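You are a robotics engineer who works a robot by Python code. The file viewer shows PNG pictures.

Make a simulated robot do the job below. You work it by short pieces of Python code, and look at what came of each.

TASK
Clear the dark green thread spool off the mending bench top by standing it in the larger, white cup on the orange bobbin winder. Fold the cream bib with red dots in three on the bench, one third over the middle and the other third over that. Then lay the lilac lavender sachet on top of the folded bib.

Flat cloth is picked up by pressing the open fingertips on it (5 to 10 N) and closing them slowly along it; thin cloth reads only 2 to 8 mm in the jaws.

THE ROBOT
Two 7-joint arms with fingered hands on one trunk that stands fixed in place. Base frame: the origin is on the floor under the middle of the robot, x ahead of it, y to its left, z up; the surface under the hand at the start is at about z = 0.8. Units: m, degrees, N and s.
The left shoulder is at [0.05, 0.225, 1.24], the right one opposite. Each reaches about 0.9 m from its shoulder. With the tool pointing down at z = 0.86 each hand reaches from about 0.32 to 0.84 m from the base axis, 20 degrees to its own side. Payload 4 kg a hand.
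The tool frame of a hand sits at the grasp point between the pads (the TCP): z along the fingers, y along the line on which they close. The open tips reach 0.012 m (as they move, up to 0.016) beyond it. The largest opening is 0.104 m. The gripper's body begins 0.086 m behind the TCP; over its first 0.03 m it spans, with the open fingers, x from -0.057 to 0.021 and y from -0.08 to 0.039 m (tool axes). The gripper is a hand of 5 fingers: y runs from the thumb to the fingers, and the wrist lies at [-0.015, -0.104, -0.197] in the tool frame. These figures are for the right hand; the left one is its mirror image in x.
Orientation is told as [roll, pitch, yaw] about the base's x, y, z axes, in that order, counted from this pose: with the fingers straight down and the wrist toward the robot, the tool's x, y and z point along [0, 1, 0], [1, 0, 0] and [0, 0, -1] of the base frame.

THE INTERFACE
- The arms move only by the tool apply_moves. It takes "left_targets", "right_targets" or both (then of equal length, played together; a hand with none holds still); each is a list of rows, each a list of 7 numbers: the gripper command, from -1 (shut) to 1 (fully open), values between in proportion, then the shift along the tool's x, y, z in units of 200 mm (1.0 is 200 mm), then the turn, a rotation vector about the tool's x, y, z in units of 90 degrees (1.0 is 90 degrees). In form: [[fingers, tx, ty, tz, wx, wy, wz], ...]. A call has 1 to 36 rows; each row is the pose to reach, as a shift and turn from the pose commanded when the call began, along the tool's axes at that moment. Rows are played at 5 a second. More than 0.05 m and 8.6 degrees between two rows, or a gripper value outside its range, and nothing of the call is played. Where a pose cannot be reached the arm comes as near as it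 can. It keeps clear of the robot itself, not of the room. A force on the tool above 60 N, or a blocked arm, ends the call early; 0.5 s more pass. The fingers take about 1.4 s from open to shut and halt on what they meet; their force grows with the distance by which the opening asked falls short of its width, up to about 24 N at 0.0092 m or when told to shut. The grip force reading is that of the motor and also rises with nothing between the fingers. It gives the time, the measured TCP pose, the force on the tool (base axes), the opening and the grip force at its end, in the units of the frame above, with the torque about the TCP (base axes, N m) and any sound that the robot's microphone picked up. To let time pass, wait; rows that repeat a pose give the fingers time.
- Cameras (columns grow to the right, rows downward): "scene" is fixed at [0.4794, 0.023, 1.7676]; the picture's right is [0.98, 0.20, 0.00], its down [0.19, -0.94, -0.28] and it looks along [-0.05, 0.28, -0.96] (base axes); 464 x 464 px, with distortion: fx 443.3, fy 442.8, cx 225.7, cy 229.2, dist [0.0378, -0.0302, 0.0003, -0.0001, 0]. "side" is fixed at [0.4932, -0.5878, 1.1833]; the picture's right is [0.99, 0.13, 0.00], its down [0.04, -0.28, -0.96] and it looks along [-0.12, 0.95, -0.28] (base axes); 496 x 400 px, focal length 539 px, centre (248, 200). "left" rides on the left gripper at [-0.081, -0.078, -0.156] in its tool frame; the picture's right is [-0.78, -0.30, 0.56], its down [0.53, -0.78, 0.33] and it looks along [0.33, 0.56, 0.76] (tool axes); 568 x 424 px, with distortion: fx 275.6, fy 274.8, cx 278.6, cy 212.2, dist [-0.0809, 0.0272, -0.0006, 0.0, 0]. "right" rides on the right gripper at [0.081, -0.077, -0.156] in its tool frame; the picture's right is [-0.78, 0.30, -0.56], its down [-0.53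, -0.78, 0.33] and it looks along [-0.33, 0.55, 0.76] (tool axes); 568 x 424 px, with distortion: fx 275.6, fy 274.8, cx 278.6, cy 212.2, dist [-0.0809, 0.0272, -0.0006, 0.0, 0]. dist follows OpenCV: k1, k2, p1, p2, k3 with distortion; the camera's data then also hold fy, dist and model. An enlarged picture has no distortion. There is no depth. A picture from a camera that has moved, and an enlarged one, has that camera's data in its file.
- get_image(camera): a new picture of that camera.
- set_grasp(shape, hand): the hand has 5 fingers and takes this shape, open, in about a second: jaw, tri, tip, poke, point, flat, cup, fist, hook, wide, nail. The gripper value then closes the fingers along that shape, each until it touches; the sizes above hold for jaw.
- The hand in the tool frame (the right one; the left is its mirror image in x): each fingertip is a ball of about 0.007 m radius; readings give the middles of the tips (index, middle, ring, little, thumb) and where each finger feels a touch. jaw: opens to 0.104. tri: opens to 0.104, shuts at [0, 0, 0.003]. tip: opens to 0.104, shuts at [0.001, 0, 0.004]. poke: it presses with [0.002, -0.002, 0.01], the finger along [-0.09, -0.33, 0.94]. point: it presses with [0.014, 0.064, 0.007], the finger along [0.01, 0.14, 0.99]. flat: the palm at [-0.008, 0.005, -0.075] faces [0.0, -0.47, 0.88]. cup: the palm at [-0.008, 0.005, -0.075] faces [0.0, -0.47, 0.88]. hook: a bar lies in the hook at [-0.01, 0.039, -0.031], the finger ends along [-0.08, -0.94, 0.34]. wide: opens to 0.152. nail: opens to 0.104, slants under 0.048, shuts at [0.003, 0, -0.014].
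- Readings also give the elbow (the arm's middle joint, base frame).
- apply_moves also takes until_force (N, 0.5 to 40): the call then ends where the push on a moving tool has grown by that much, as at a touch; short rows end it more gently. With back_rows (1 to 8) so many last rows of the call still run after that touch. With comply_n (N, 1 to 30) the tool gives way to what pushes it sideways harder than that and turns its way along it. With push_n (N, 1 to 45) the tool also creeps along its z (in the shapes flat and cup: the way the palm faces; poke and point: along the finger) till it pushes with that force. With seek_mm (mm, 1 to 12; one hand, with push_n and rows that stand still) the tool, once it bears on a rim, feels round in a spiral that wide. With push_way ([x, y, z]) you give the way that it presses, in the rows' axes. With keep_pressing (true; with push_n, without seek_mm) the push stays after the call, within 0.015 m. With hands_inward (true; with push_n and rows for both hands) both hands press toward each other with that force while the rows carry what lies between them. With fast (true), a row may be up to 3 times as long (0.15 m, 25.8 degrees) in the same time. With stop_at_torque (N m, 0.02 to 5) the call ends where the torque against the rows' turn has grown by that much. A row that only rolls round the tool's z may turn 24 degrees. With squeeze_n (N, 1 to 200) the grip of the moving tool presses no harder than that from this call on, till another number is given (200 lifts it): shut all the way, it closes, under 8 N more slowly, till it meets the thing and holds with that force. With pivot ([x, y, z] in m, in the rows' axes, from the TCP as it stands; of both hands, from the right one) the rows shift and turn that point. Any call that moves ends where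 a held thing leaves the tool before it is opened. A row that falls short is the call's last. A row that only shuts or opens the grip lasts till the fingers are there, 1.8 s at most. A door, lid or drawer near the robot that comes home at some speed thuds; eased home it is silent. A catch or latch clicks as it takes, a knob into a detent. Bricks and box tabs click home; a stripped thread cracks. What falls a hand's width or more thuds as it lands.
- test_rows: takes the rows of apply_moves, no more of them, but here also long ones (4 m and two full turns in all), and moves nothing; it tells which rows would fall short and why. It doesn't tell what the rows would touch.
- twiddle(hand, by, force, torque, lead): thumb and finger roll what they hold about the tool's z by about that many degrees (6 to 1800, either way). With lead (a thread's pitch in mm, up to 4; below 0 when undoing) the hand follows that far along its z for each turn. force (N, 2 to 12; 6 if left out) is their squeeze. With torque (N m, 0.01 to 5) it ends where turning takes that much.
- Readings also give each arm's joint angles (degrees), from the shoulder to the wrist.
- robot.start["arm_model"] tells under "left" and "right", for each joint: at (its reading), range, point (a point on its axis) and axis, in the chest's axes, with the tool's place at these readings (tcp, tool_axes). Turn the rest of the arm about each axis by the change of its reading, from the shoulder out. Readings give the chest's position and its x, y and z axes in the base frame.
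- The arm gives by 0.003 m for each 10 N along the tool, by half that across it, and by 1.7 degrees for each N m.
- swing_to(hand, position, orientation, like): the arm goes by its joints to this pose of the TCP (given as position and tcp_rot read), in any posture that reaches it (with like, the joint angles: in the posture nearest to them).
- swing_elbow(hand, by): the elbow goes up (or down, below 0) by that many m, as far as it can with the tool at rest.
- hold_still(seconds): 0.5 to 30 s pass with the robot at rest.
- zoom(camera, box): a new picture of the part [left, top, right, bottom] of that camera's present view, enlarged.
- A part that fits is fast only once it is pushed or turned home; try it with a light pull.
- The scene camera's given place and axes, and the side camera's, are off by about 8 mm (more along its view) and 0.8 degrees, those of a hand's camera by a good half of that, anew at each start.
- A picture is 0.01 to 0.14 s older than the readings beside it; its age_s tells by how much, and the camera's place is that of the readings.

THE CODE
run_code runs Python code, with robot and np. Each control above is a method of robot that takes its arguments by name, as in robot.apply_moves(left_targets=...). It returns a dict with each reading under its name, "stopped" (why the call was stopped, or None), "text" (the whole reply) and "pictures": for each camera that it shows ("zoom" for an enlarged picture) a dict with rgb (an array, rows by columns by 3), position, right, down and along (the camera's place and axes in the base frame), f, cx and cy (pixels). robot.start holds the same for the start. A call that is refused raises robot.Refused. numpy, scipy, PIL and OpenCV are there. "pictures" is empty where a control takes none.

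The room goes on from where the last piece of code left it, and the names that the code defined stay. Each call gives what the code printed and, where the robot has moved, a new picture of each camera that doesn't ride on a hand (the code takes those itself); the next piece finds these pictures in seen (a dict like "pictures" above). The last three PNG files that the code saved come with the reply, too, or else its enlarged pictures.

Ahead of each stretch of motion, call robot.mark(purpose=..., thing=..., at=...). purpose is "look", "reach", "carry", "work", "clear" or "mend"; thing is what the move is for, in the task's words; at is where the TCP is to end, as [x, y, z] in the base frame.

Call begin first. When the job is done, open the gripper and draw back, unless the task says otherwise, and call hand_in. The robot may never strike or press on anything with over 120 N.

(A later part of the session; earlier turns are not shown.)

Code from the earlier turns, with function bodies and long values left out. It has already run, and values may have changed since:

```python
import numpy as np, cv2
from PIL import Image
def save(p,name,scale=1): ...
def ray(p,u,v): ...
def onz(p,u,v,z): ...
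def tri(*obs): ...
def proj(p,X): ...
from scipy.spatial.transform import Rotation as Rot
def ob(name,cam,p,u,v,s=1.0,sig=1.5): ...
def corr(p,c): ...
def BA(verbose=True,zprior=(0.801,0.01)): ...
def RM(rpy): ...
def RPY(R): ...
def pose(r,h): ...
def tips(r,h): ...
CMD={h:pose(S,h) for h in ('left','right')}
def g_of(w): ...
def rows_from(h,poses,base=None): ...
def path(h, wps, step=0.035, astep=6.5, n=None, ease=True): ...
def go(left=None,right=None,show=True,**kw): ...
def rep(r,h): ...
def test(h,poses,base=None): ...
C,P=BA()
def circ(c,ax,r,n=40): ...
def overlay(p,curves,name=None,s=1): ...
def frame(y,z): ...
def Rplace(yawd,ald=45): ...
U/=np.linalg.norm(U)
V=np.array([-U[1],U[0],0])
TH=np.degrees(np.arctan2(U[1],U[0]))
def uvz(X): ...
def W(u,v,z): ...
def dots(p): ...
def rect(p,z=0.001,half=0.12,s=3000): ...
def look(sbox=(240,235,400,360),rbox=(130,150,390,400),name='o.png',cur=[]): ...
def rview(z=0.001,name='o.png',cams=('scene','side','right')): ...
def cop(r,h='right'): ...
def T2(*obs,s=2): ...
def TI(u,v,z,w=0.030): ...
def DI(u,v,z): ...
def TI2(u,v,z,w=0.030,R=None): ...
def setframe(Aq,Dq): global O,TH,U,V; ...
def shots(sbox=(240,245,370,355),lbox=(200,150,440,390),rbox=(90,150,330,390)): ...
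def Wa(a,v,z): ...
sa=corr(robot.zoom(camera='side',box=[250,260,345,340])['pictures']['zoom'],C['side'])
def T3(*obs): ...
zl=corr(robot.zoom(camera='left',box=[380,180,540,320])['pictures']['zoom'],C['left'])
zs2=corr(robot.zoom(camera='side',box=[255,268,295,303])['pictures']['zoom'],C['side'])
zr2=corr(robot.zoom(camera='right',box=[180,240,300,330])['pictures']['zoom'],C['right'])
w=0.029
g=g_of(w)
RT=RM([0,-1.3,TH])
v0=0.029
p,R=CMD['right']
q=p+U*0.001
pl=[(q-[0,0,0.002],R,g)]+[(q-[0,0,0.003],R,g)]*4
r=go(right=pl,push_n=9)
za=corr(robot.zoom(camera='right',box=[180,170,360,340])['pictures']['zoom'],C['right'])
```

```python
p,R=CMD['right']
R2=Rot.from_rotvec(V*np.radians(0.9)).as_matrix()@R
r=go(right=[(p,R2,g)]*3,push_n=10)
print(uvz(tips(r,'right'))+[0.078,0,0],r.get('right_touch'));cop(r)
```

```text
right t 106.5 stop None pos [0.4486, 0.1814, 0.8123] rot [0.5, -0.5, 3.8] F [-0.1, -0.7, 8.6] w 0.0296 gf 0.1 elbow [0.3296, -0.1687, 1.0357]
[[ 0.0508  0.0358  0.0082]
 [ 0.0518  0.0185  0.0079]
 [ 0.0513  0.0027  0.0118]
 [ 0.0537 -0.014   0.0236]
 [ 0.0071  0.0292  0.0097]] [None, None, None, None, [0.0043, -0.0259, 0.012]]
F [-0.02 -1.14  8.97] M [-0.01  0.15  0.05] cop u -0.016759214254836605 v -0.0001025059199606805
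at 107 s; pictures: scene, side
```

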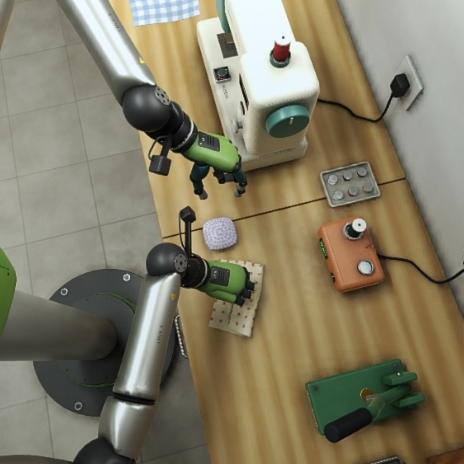

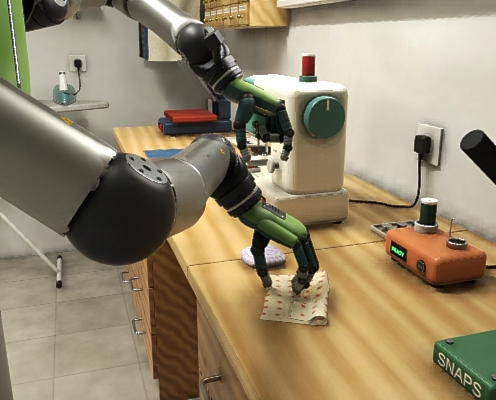

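```python
robot.mark(purpose='work',thing='cream bib with red dots',at=Wa(0.078,v0,0.022).tolist())
p,R=CMD['right']
pl=[(p,Rot.from_rotvec(V*np.radians(a)).as_matrix()@R,g_of(w)) for w,a in zip((0.025,0.021,0.017,0.013,0.009,0.005,0.0,0.0),(0,0,-0.4,-1.0,-1.7,-2.4,-3,-3))]
r=go(right=pl,push_n=8)
print(uvz(tips(r,'right'))+[0.078,0,0],r['right_fingertips'],r.get('right_touch'));cop(r)
a1,b1=look(sbox=(250,260,335,330),name='p.png')
za=corr(robot.zoom(camera='right',box=[160,160,360,340])['pictures']['zoom'],C['right']);save(za,'za.png',1.6)
```

```text
right t 109.2 stop None pos [0.4476, 0.1835, 0.81] rot [0.4, -3.7, 3.6] F [-0.1, 1.8, 8.0] w 0.0055 gf 24.4 elbow [0.3254, -0.1691, 1.0328]
[[ 0.0369  0.0356  0.0074]
 [ 0.0366  0.0193  0.0087]
 [ 0.0339  0.004   0.01  ]
 [ 0.0346 -0.0108  0.0219]
 [ 0.0257  0.0304  0.0095]] [[0.0042, 0.0079, 0.0026], [-0.0121, 0.0077, 0.0012], [-0.0274, 0.005, -0.0004], [-0.0421, 0.0065, -0.0123], [-0.001, -0.0031, -0.0002]] [[0.0079, 0.0095, 0.0104], None, None, None, None]
F [-0.1  1.8  8. ] M [ 0.05 -0.08 -0.02] cop u 0.01035932740619379 v 0.0056344330408020825
at 110 s; pictures: scene, side, p.png, za.png
```

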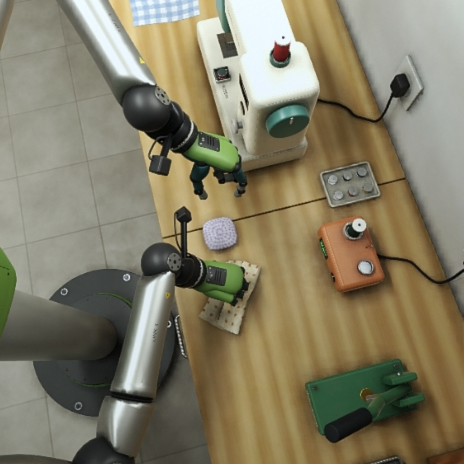

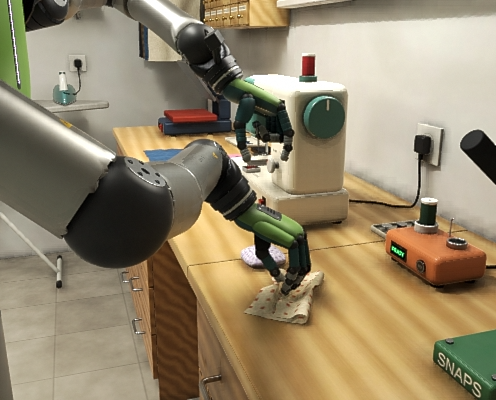

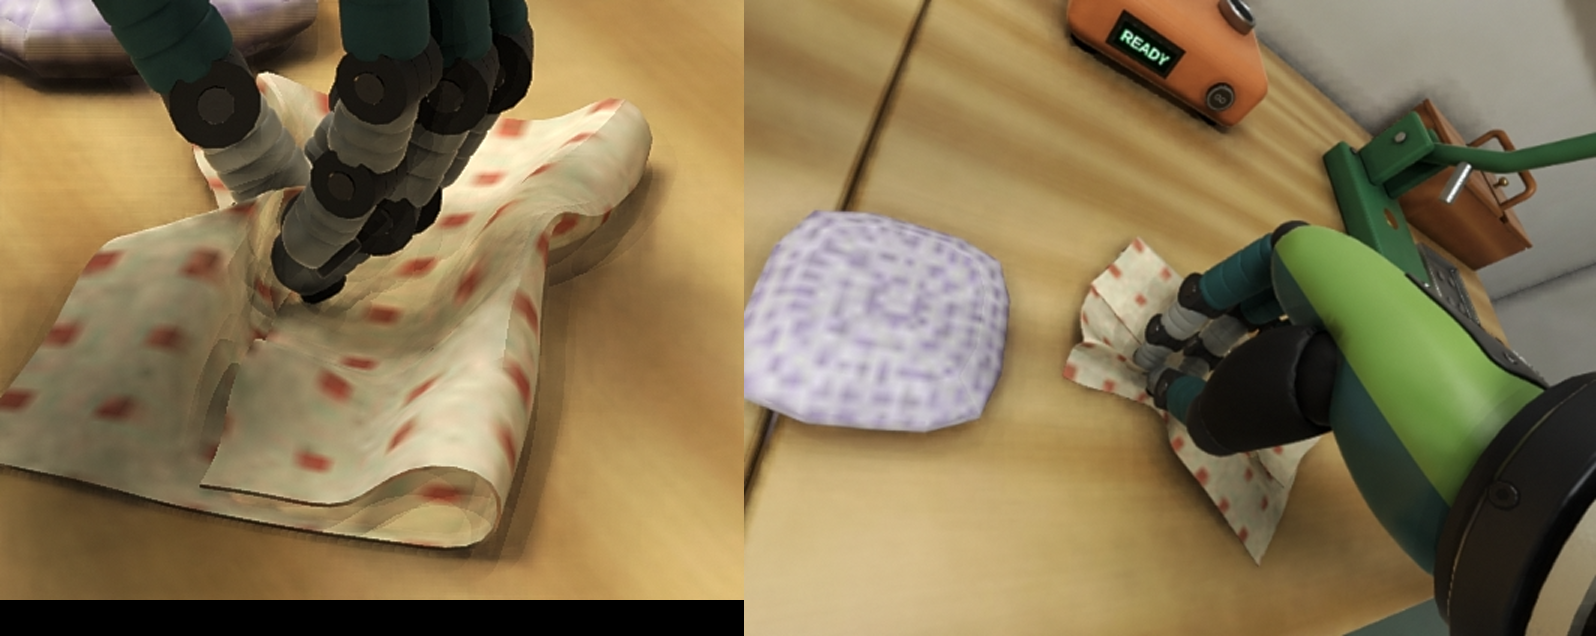

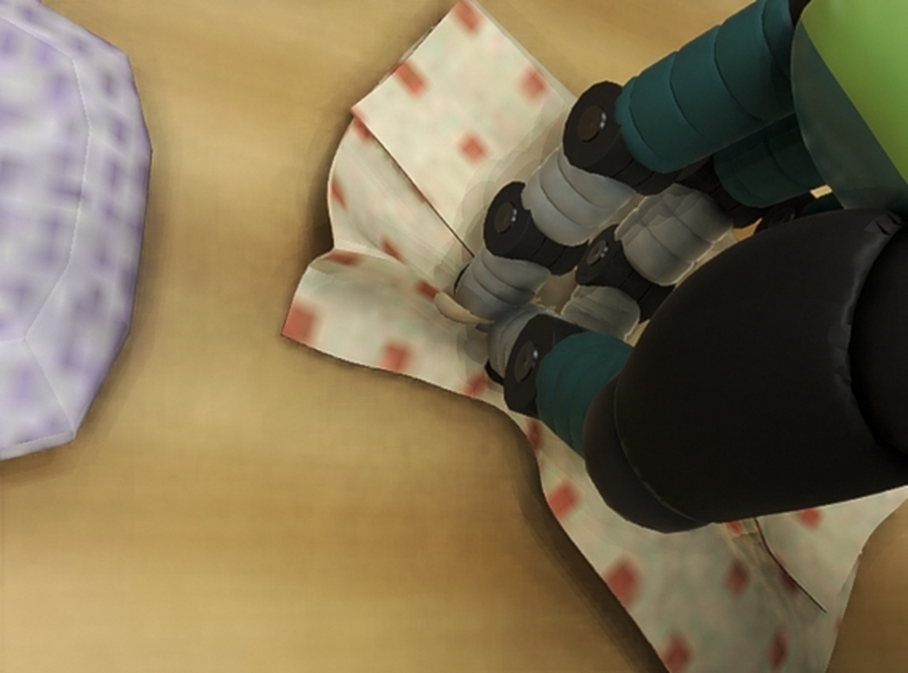

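```python
p,R=CMD['right']
pl=[(p+[0,0,dz]+U*du,Rot.from_rotvec(V*np.radians(a)).as_matrix()@R,-1) for dz,du,a in [(0.005,0,0),(0.010,0,1),(0.016,0.001,3),(0.022,0.003,6),(0.026,0.005,9)]]
r=go(right=pl)
print(uvz(tips(r,'right'))+[0.078,0,0])
a1,b1=look(sbox=(235,250,345,340),name='p.png')
za=corr(robot.zoom(camera='right',box=[140,150,400,400])['pictures']['zoom'],C['right']);save(za,'za.png',1.6)
rview(z=0.001,cams=('scene','left','right'))
```

```text
right t 111.2 stop None pos [0.4521, 0.1822, 0.8295] rot [-0.1, 5.5, 3.6] F [0.1, 0.1, 0.0] w 0.0 gf 24.2 elbow [0.33, -0.1665, 1.0402]
[[ 0.0391  0.0345  0.0247]
 [ 0.0389  0.0197  0.0255]
 [ 0.034   0.0025  0.0294]
 [ 0.0375 -0.0139  0.0404]
 [ 0.0337  0.0286  0.0293]]
at 111 s; pictures: scene, side, p.png, za.png, o.png
```

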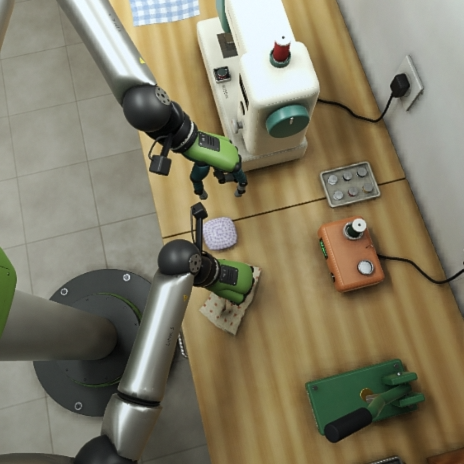

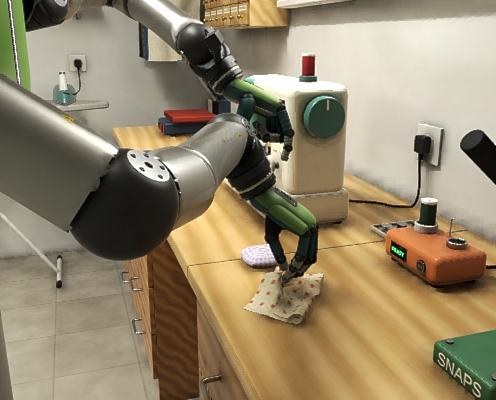

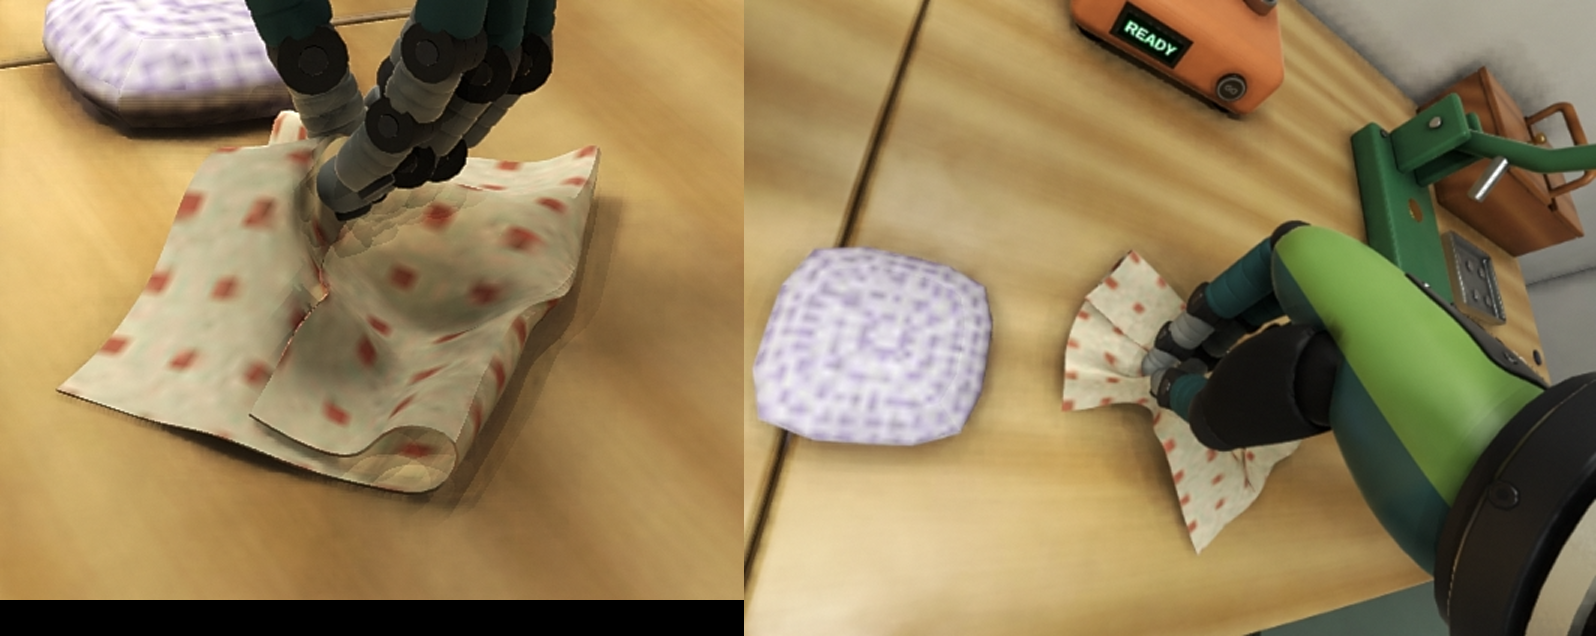

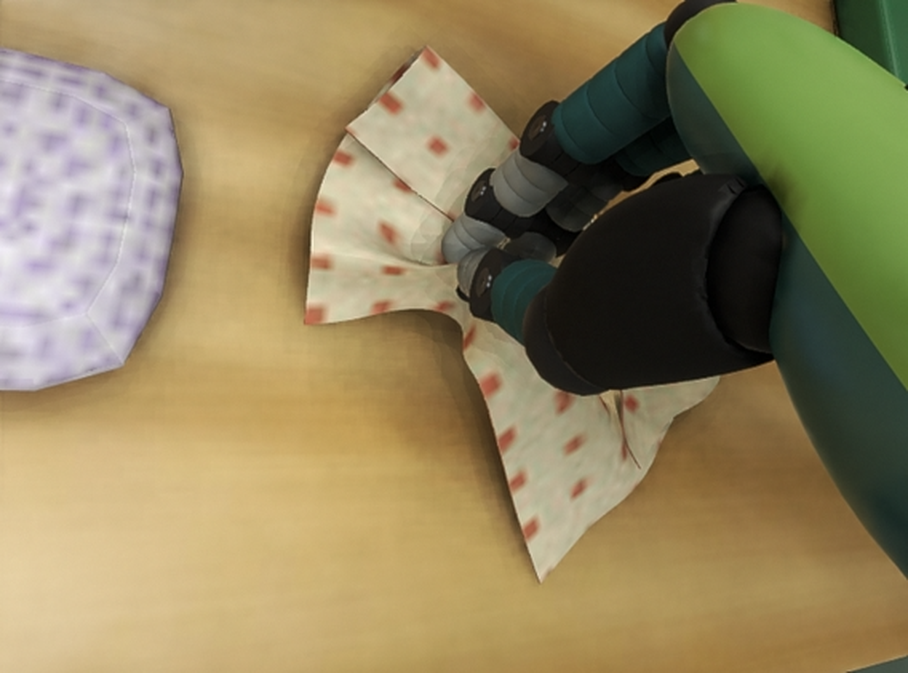

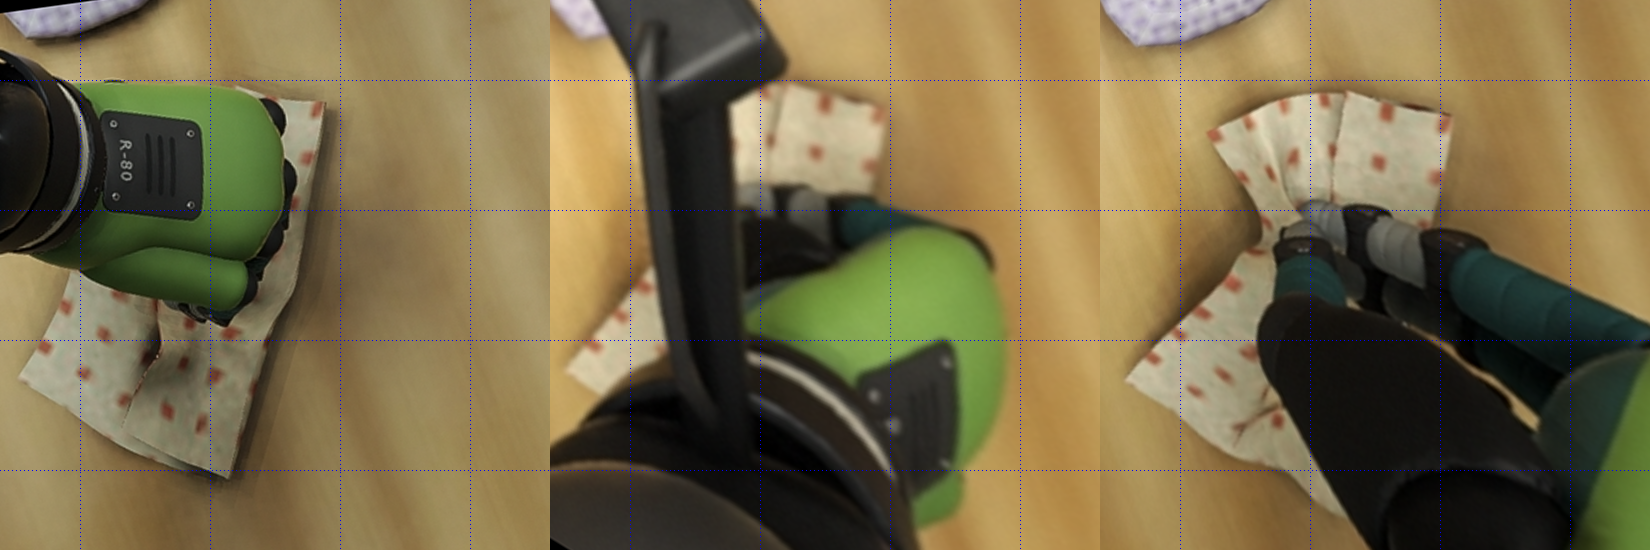

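```python
CMD['right']=pose(r,'right')
sa=corr(robot.zoom(camera='side',box=[240,255,330,330])['pictures']['zoom'],C['side']);save(sa,'s.png',2)
sr=corr(robot.zoom(camera='right',box=[170,150,350,290])['pictures']['zoom'],C['right']);save(sr,'r.png',2)
sl=corr(robot.zoom(camera='left',box=[370,220,530,340])['pictures']['zoom'],C['left']);save(sl,'l.png',2)
```

```text
at 111 s; pictures: s.png, r.png, l.png
```

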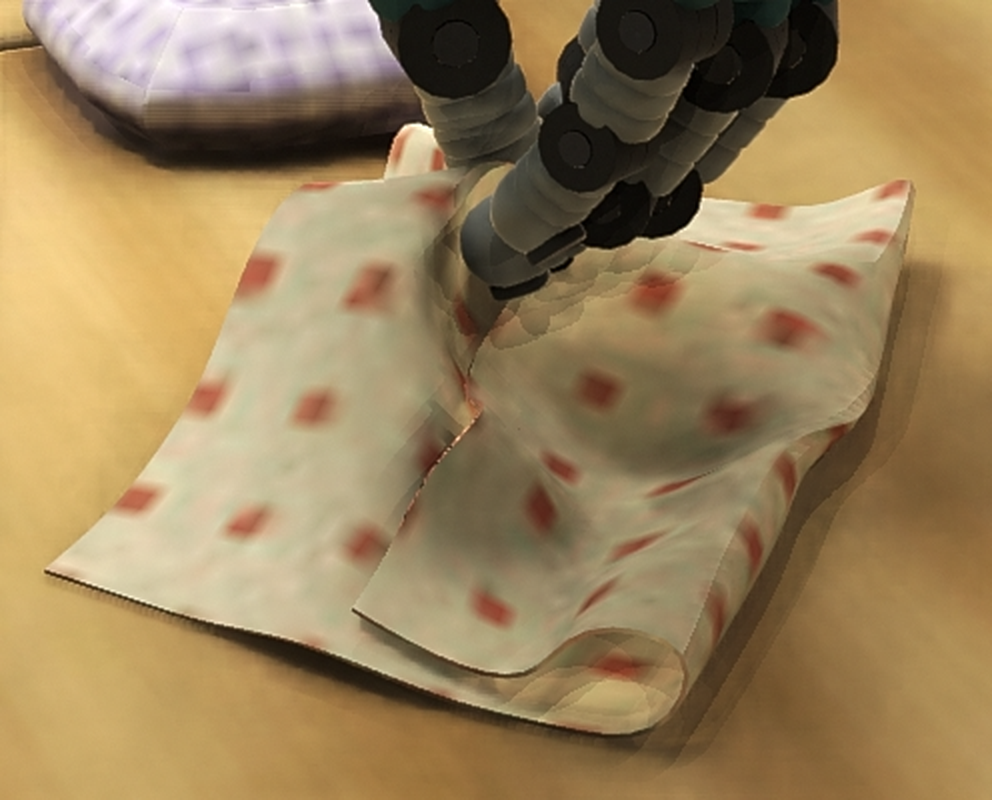

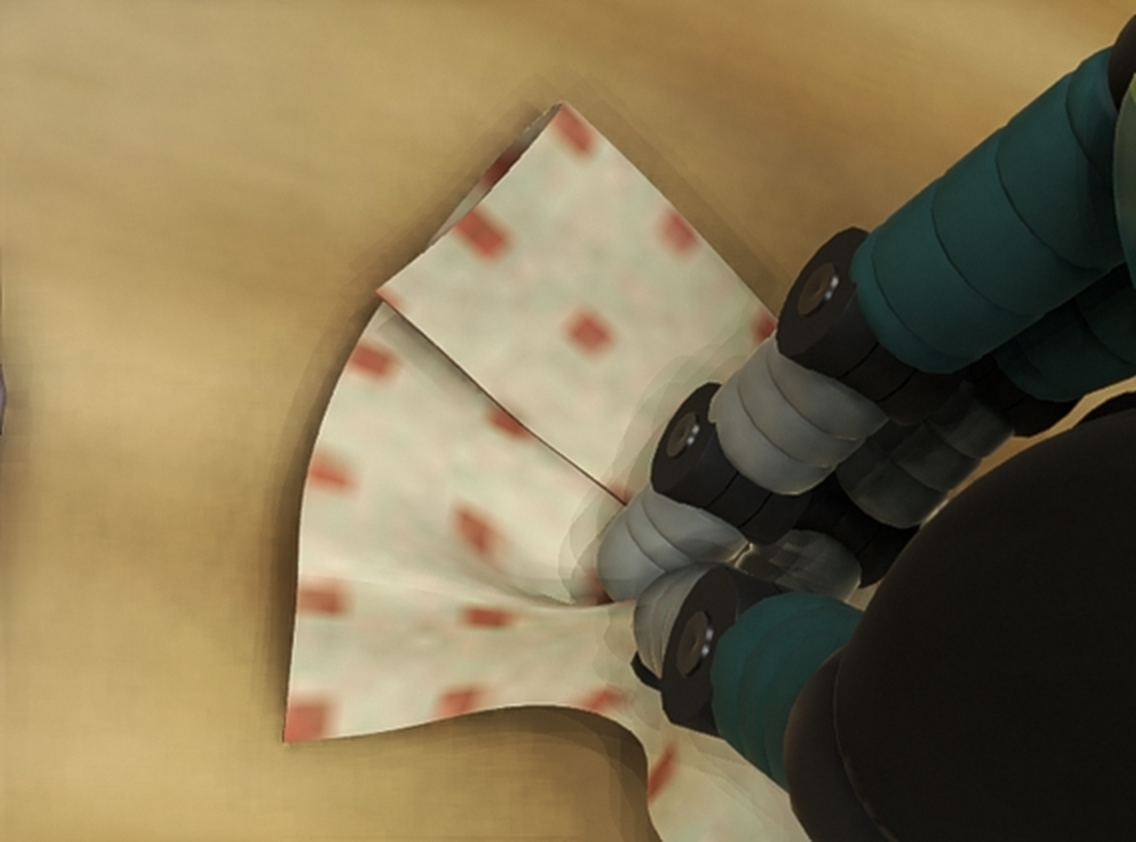

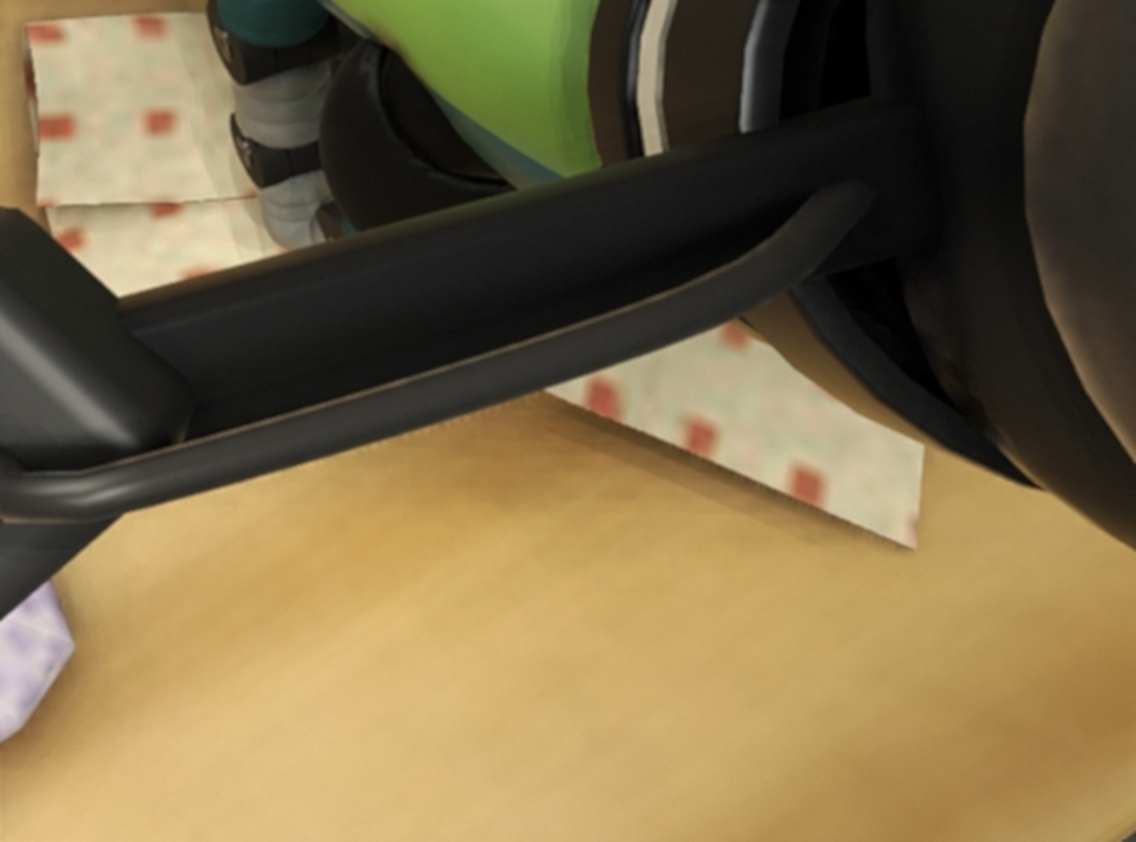

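```python
ze=corr(robot.zoom(camera='side',box=[170,250,270,400])['pictures']['zoom'],C['side'])
zr=corr(robot.get_image(camera='right')['pictures']['right'],C['right'])
zl=corr(robot.get_image(camera='left')['pictures']['left'],C['left'])
sc=corr(robot.get_image(camera='scene')['pictures']['scene'],C['scene'])
e0=onz(sc,163,238,0.8005);e1=onz(sc,210,455,0.8005);print(e0,e1,np.degrees(np.arctan2(*(e0-e1)[[1,0]]))-90)
line=np.array([e0+(e1-e0)*t for t in np.linspace(0,1,20)])
ims=[overlay(ze,[line],s=1.6),overlay(zr,[line],s=1.5)[:640]]
h=max(i.shape[0] for i in ims);Image.fromarray(np.hstack([np.pad(i,((0,h-i.shape[0]),(0,0),(0,0))) for i in ims])).save('o.png')
overlay(zl,[line],'l.png',s=1.6)
zc=corr(robot.zoom(camera='scene',box=[140,200,270,380])['pictures']['zoom'],C['scene']);overlay(zc,[line],'c.png',s=1.8);print()
```

```text
[0.2846 0.2499 0.8005] [ 0.4804 -0.1619  0.8005] 25.430114312852368
at 111 s; pictures: o.png, l.png, c.png
```

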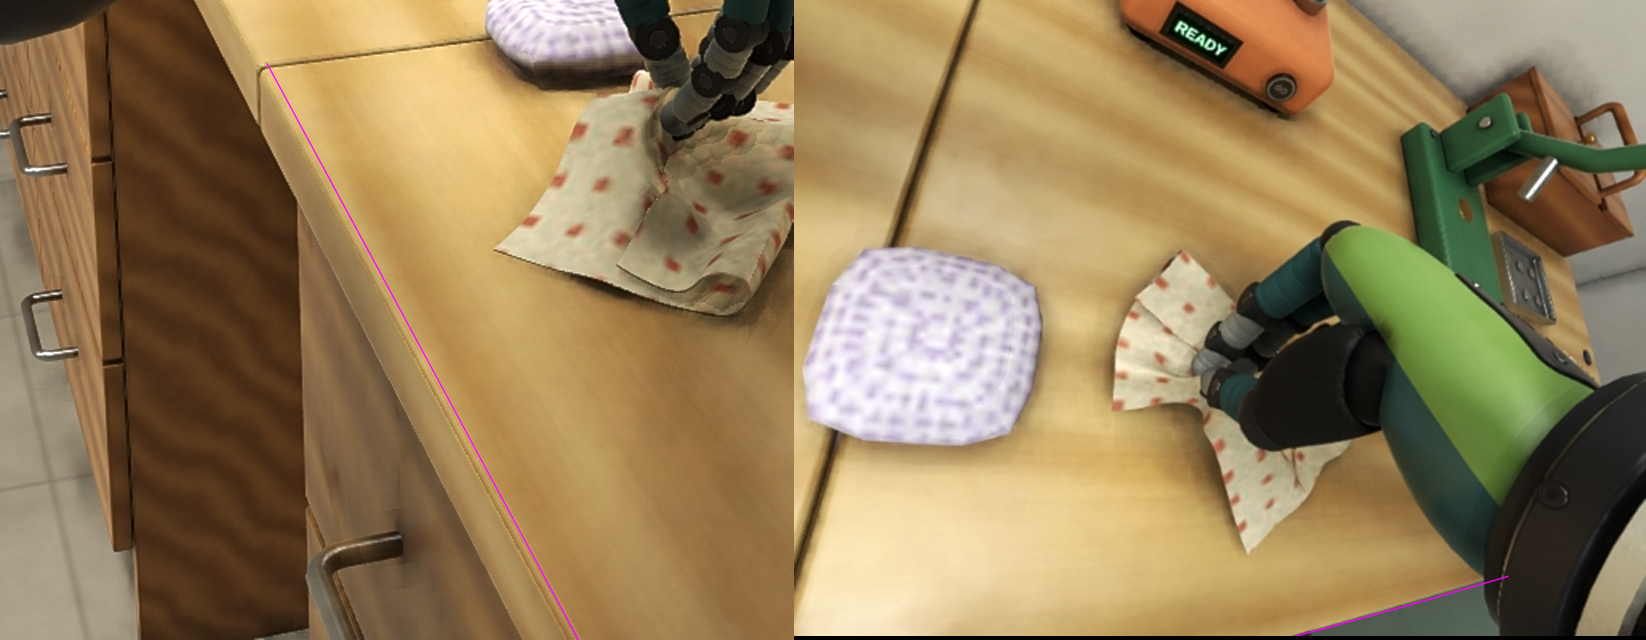

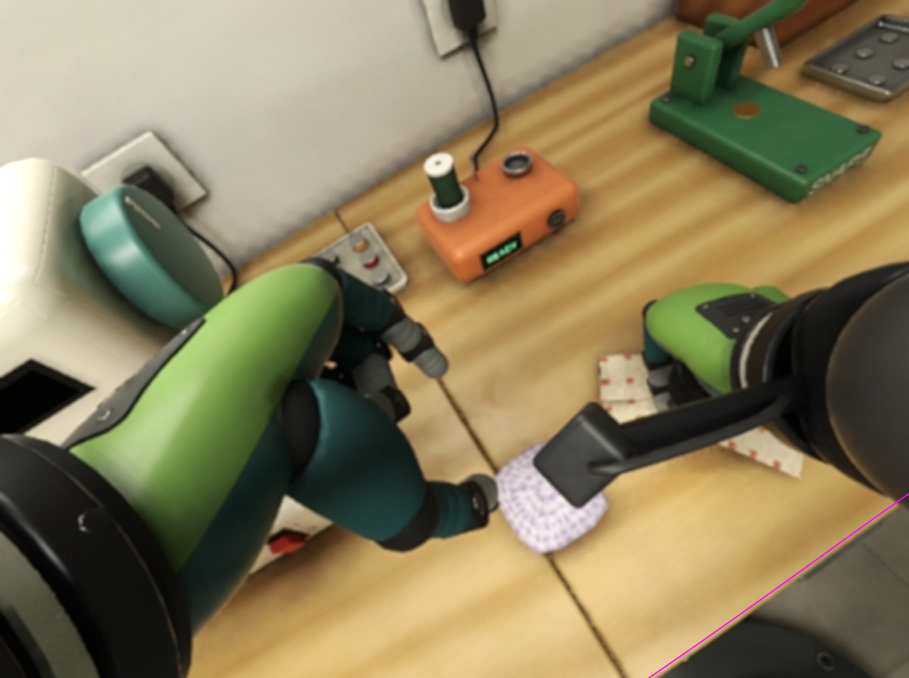

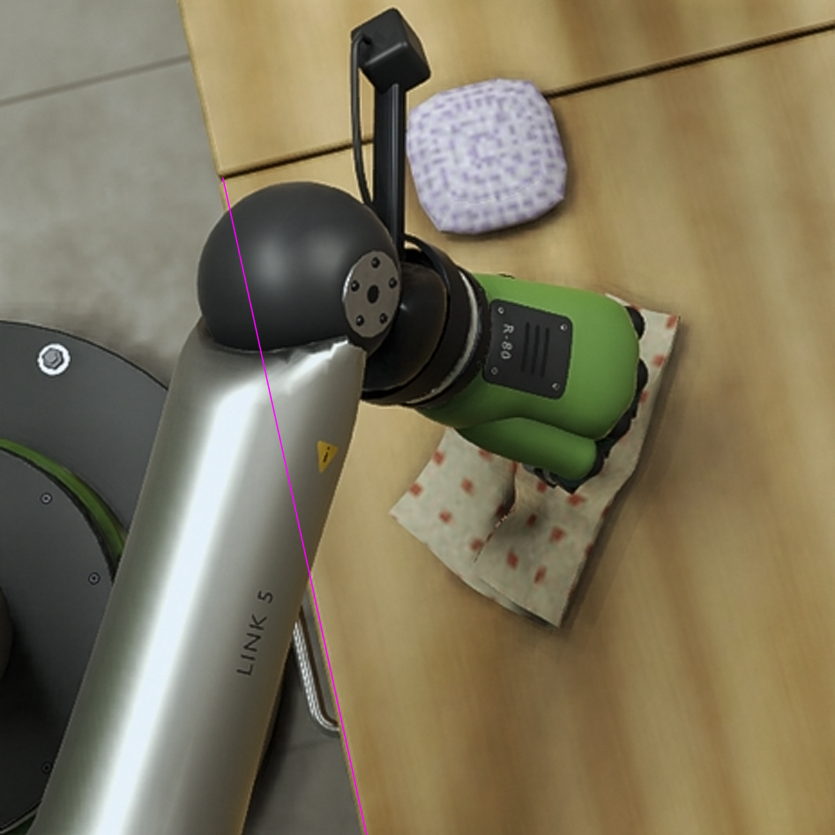

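```python
p,R=CMD['right']
robot.mark(purpose='mend',thing='cream bib with red dots',at=Wa(0.005,0.01,0.055).tolist())
pl=[(p+[0,0,0.001],R,g_of(0.008)),(p+[0,0,0.005]+U*0.002,R,g_of(0.018)),(p+[0,0,0.014],RM([0,2,TH]),g_of(0.026)),(p+[0,0,0.024]-U*0.008-V*0.006,RM([0,-2,TH]),g_of(0.034)),(p+[0,0,0.03]-U*0.018-V*0.014,RM([0,-6,TH]),g_of(0.04))]
r=go(right=pl)
sa=corr(robot.zoom(camera='side',box=[240,255,330,330])['pictures']['zoom'],C['side']);save(sa,'s.png',2)
sr=corr(robot.zoom(camera='right',box=[140,190,390,380])['pictures']['zoom'],C['right']);save(sr,'r.png',2)
rview(z=0.001,cams=('scene','left','right'))
```

```text
right t 112.9 stop None pos [0.4341, 0.1678, 0.8628] rot [0.2, -5.9, 3.1] F [0.2, -0.5, 0.1] w 0.0359 gf 0.0 elbow [0.3349, -0.1821, 1.04]
at 113 s; pictures: scene, side, s.png, r.png, o.png
```

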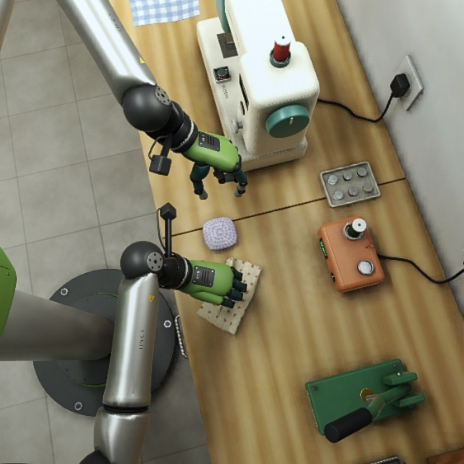

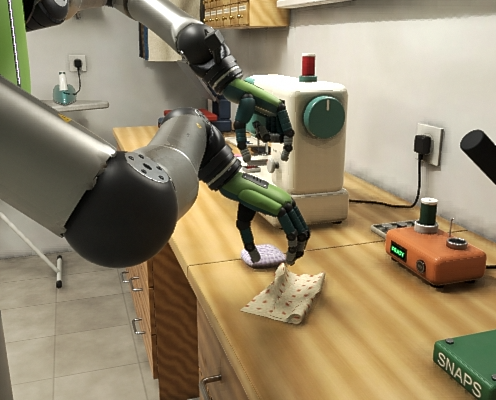

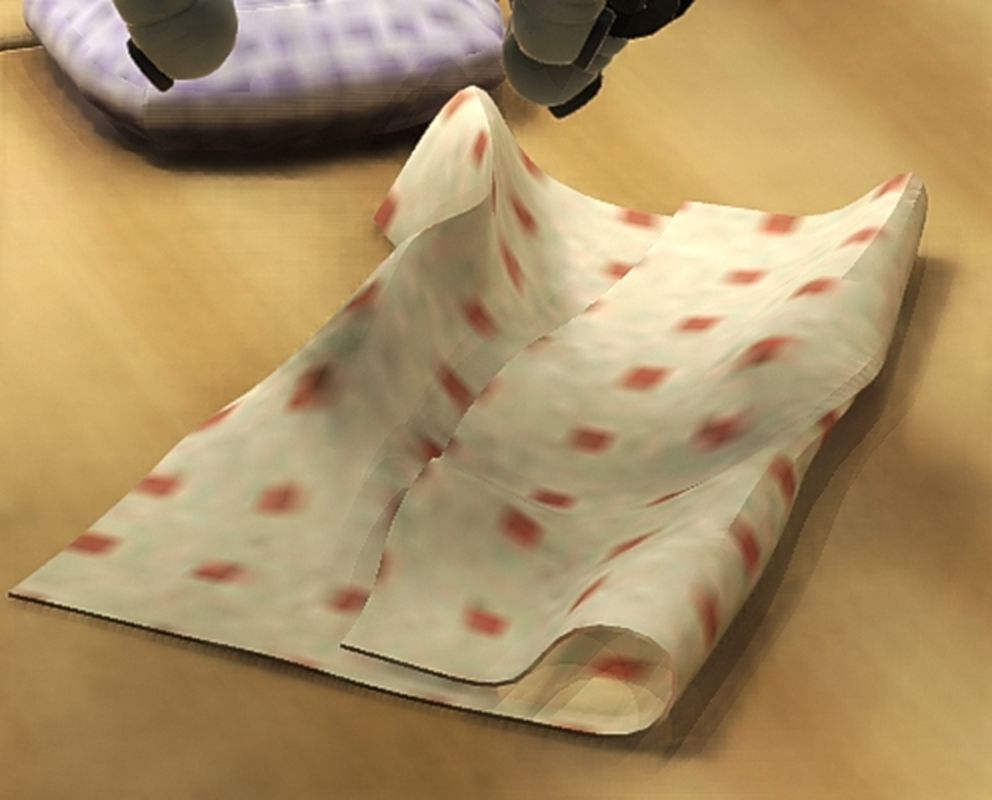

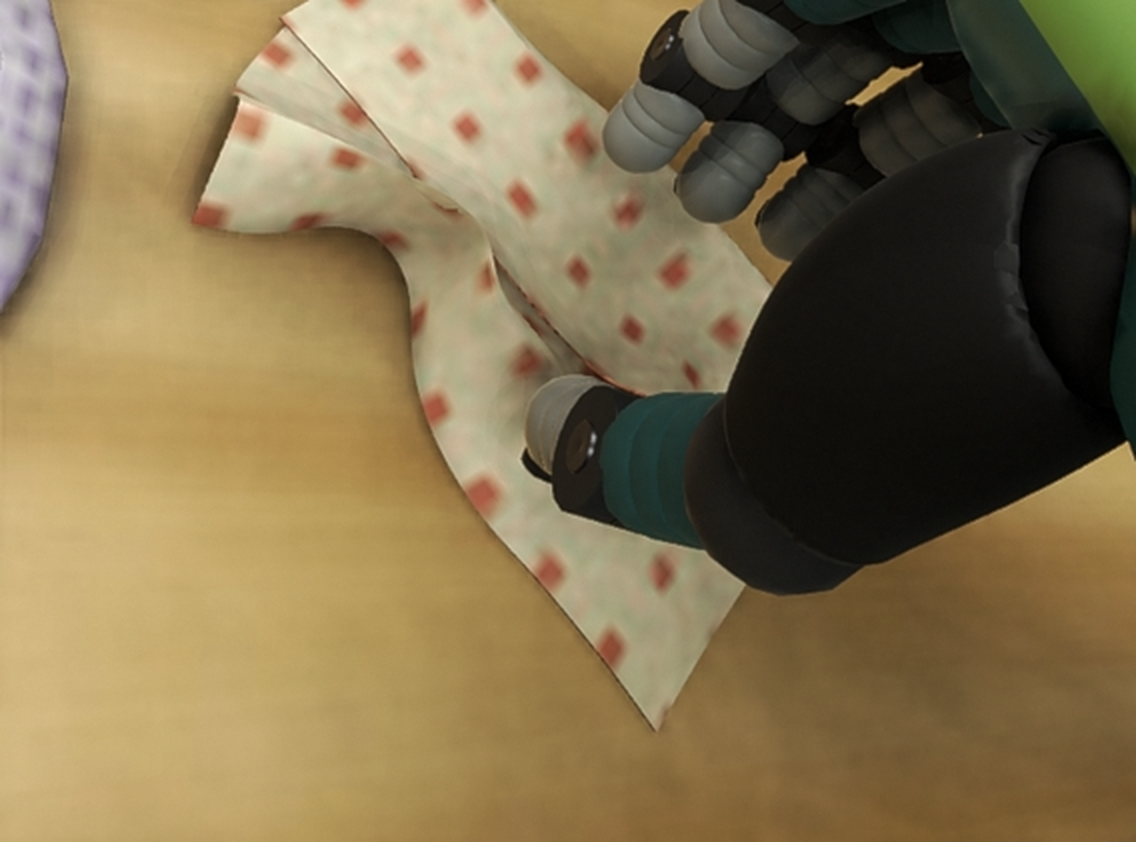

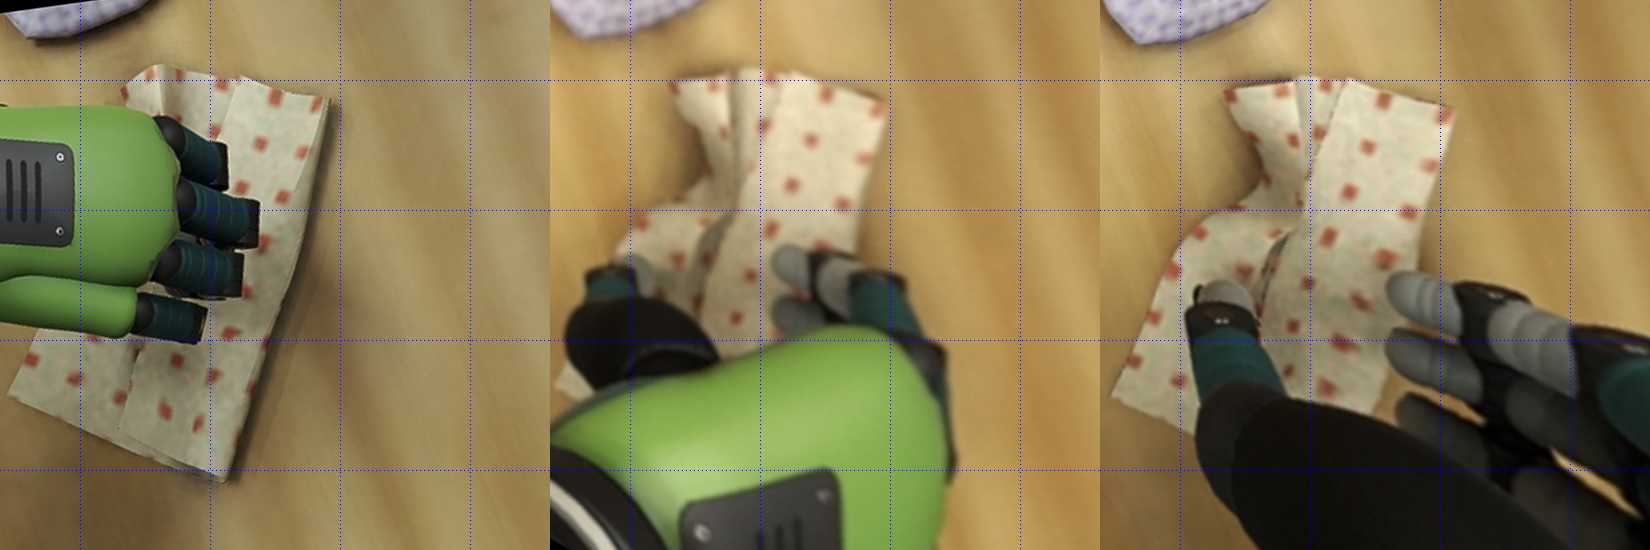

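```python
sl=corr(robot.zoom(camera='left',box=[370,205,510,310])['pictures']['zoom'],C['left']);save(sl,'l.png',2)
zc=corr(robot.zoom(camera='scene',box=[190,250,275,340])['pictures']['zoom'],C['scene']);save(zc,'c.png',2)
cs=[]
for uv in [(307,221),(394,240),(418,318),(435,408),(483,494)]:
    cs.append(np.array([onz(sr,uv[0]/2,uv[1]/2,0.8005+z) for z in (0.0,0.01,0.02,0.03)]));print((uvz(cs[-1])+[0.078,0,0])*1000)
overlay(sa,cs+[x[None] for c in cs for x in c],'s.png',s=2);print()
```

```text
[[29.2918 54.7646  0.    ]
 [23.9995 56.7388 10.    ]
 [18.7071 58.7131 20.    ]
 [13.4148 60.6873 30.    ]]
[[35.2007 37.3301  0.    ]
 [29.6213 40.1511 10.    ]
 [24.042  42.9721 20.    ]
 [18.4626 45.7931 30.    ]]
[[22.8403 26.3814  0.    ]
 [17.8613 29.7341 10.    ]
 [12.8823 33.0869 20.    ]
 [ 7.9033 36.4397 30.    ]]
[[ 8.0831 16.292   0.    ]
 [ 3.8208 20.1349 10.    ]
 [-0.4414 23.9777 20.    ]
 [-4.7037 27.8205 30.    ]]
[[ -2.608    0.834    0.    ]
 [ -6.351    5.4276  10.    ]
 [-10.094   10.0212  20.    ]
 [-13.8369  14.6149  30.    ]]
at 113 s; pictures: l.png, c.png, s.png
```

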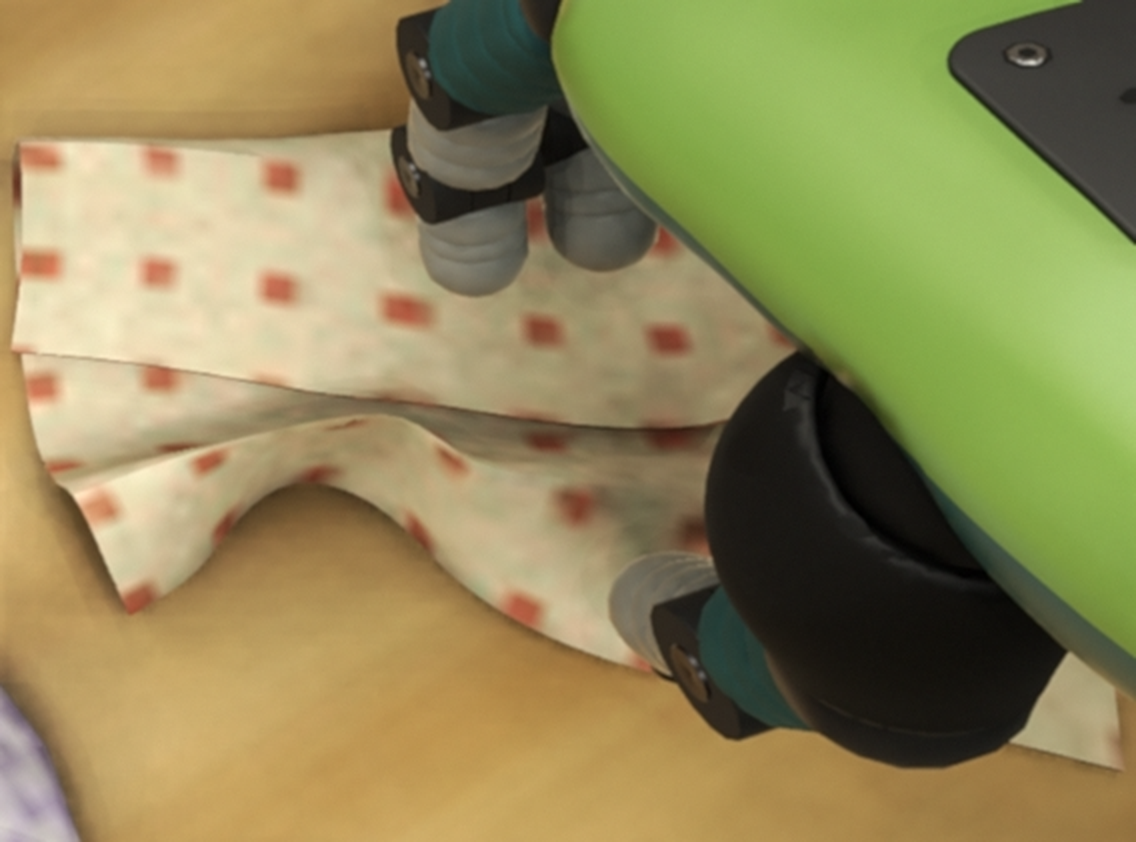

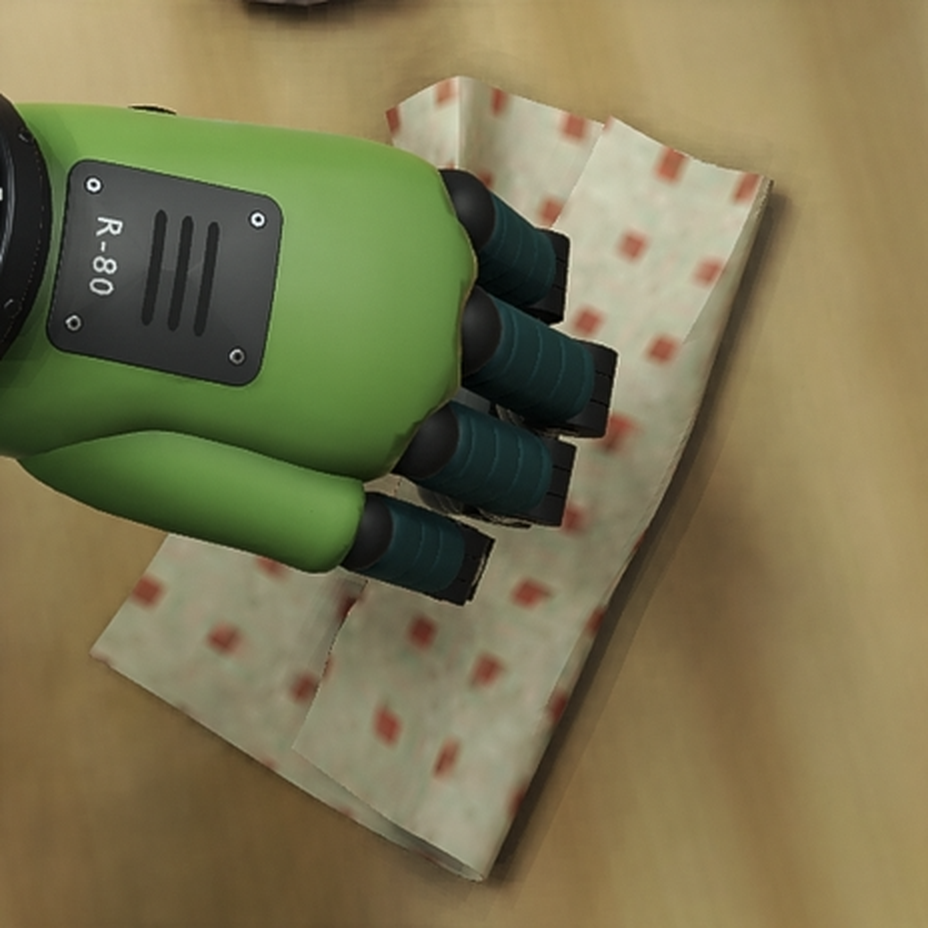

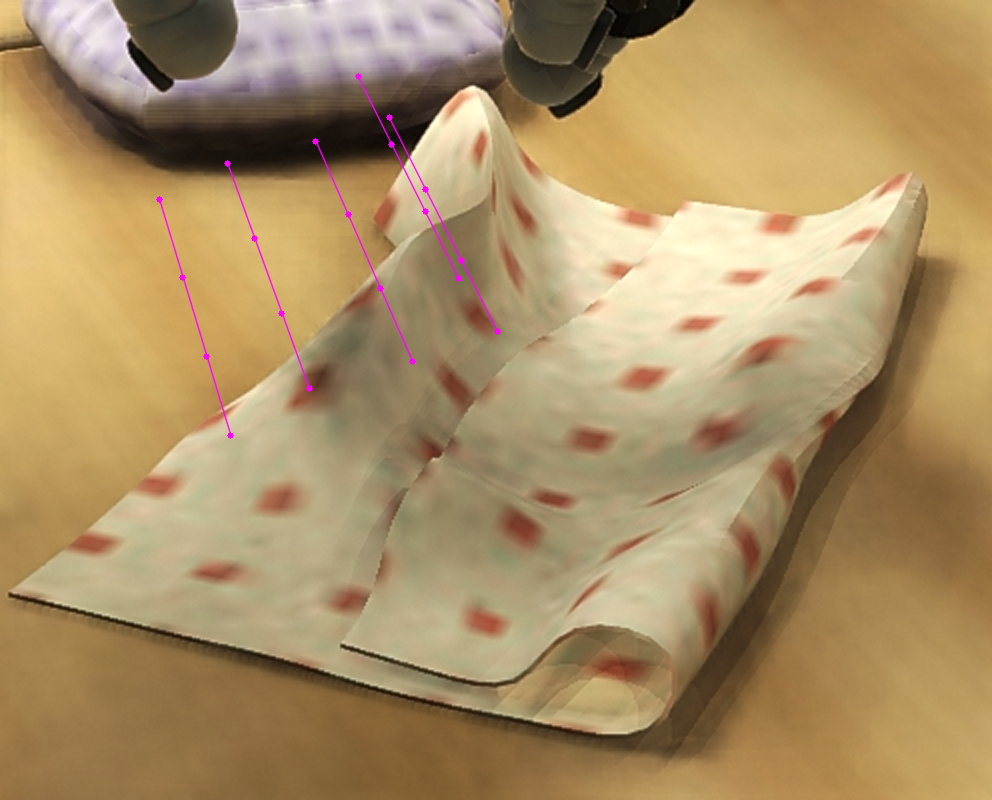

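```python
for n,o in [('c1r1',((sr,209,215,2),(sl,138,600,2),(sa,385,214,2),(zc,393,121,2))),('c1r2',((sr,307,221,2),(sl,228,522,2))),('c1r3',((sr,394,240,2),(sl,320,475,2))),('c1r4',((sr,418,318,2),(sl,418,533,2))),('c1r5',((sr,435,408,2),(sl,522,608,2))),
 ('c2r1',((sr,248,124,2),(sl,98,508,2),(sa,458,100,2),(zc,445,92,2))),('c2r2',((sr,346,157,2),(sl,210,460,2),(sa,480,147,2))),('c2r4',((sr,487,277,2),(sl,450,460,2),(sa,362,298,2))),('c2r5',((sr,525,361,2),(sl,574,507,2),(sa,310,388,2))),
 ('ridgeL',((sa,472,87,2),(zc,460,76,2))),('D',((sa,9,594,2),(zc,90,653,2))),('flapL',((sa,684,203,2),(zc,610,116,2))),('flapR',((sa,341,645,2),(zc,293,748,2)))]: print(n,T3(*o))
```

```text
c1r1 (array([17.9, 73. ,  2. ]), [0.0019, 0.0022, 0.0002, 0.0007])
c1r2 (array([24.2, 57.8,  9.5]), [0.001, 0.001])
c1r3 (array([27.1, 42.9, 14.7]), [0.0013, 0.0013])
c1r4 (array([14.7, 33.3, 16.7]), [0.0012, 0.0012])
c1r5 (array([ 0.7, 24.3, 18. ]), [0.001, 0.001])
c2r1 (array([28.5, 77. , 19.5]), [0.0016, 0.0021, 0.0001, 0.0007])
c2r2 (array([32.2, 59. , 20.3]), [0.0017, 0.0016, 0.0004])
c2r4 (array([22.9, 23.4, 15.3]), [0.006, 0.0032, 0.0084])
c2r5 (array([15.2,  7. ,  8.2]), [0.006, 0.0026, 0.0074])
ridgeL (array([30.9, 79.9, 20.5]), [0.0003, 0.0003])
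D (array([-29.7, -48.1,   0.1]), [0.0004, 0.0004])
flapL (array([63.9, 79.7,  2.3]), [0.0001, 0.0001])
flapR (array([ 15.3, -61.6,   1.8]), [0.0003, 0.0003])
at 113 s; pictures: none, as the robot has not moved
```

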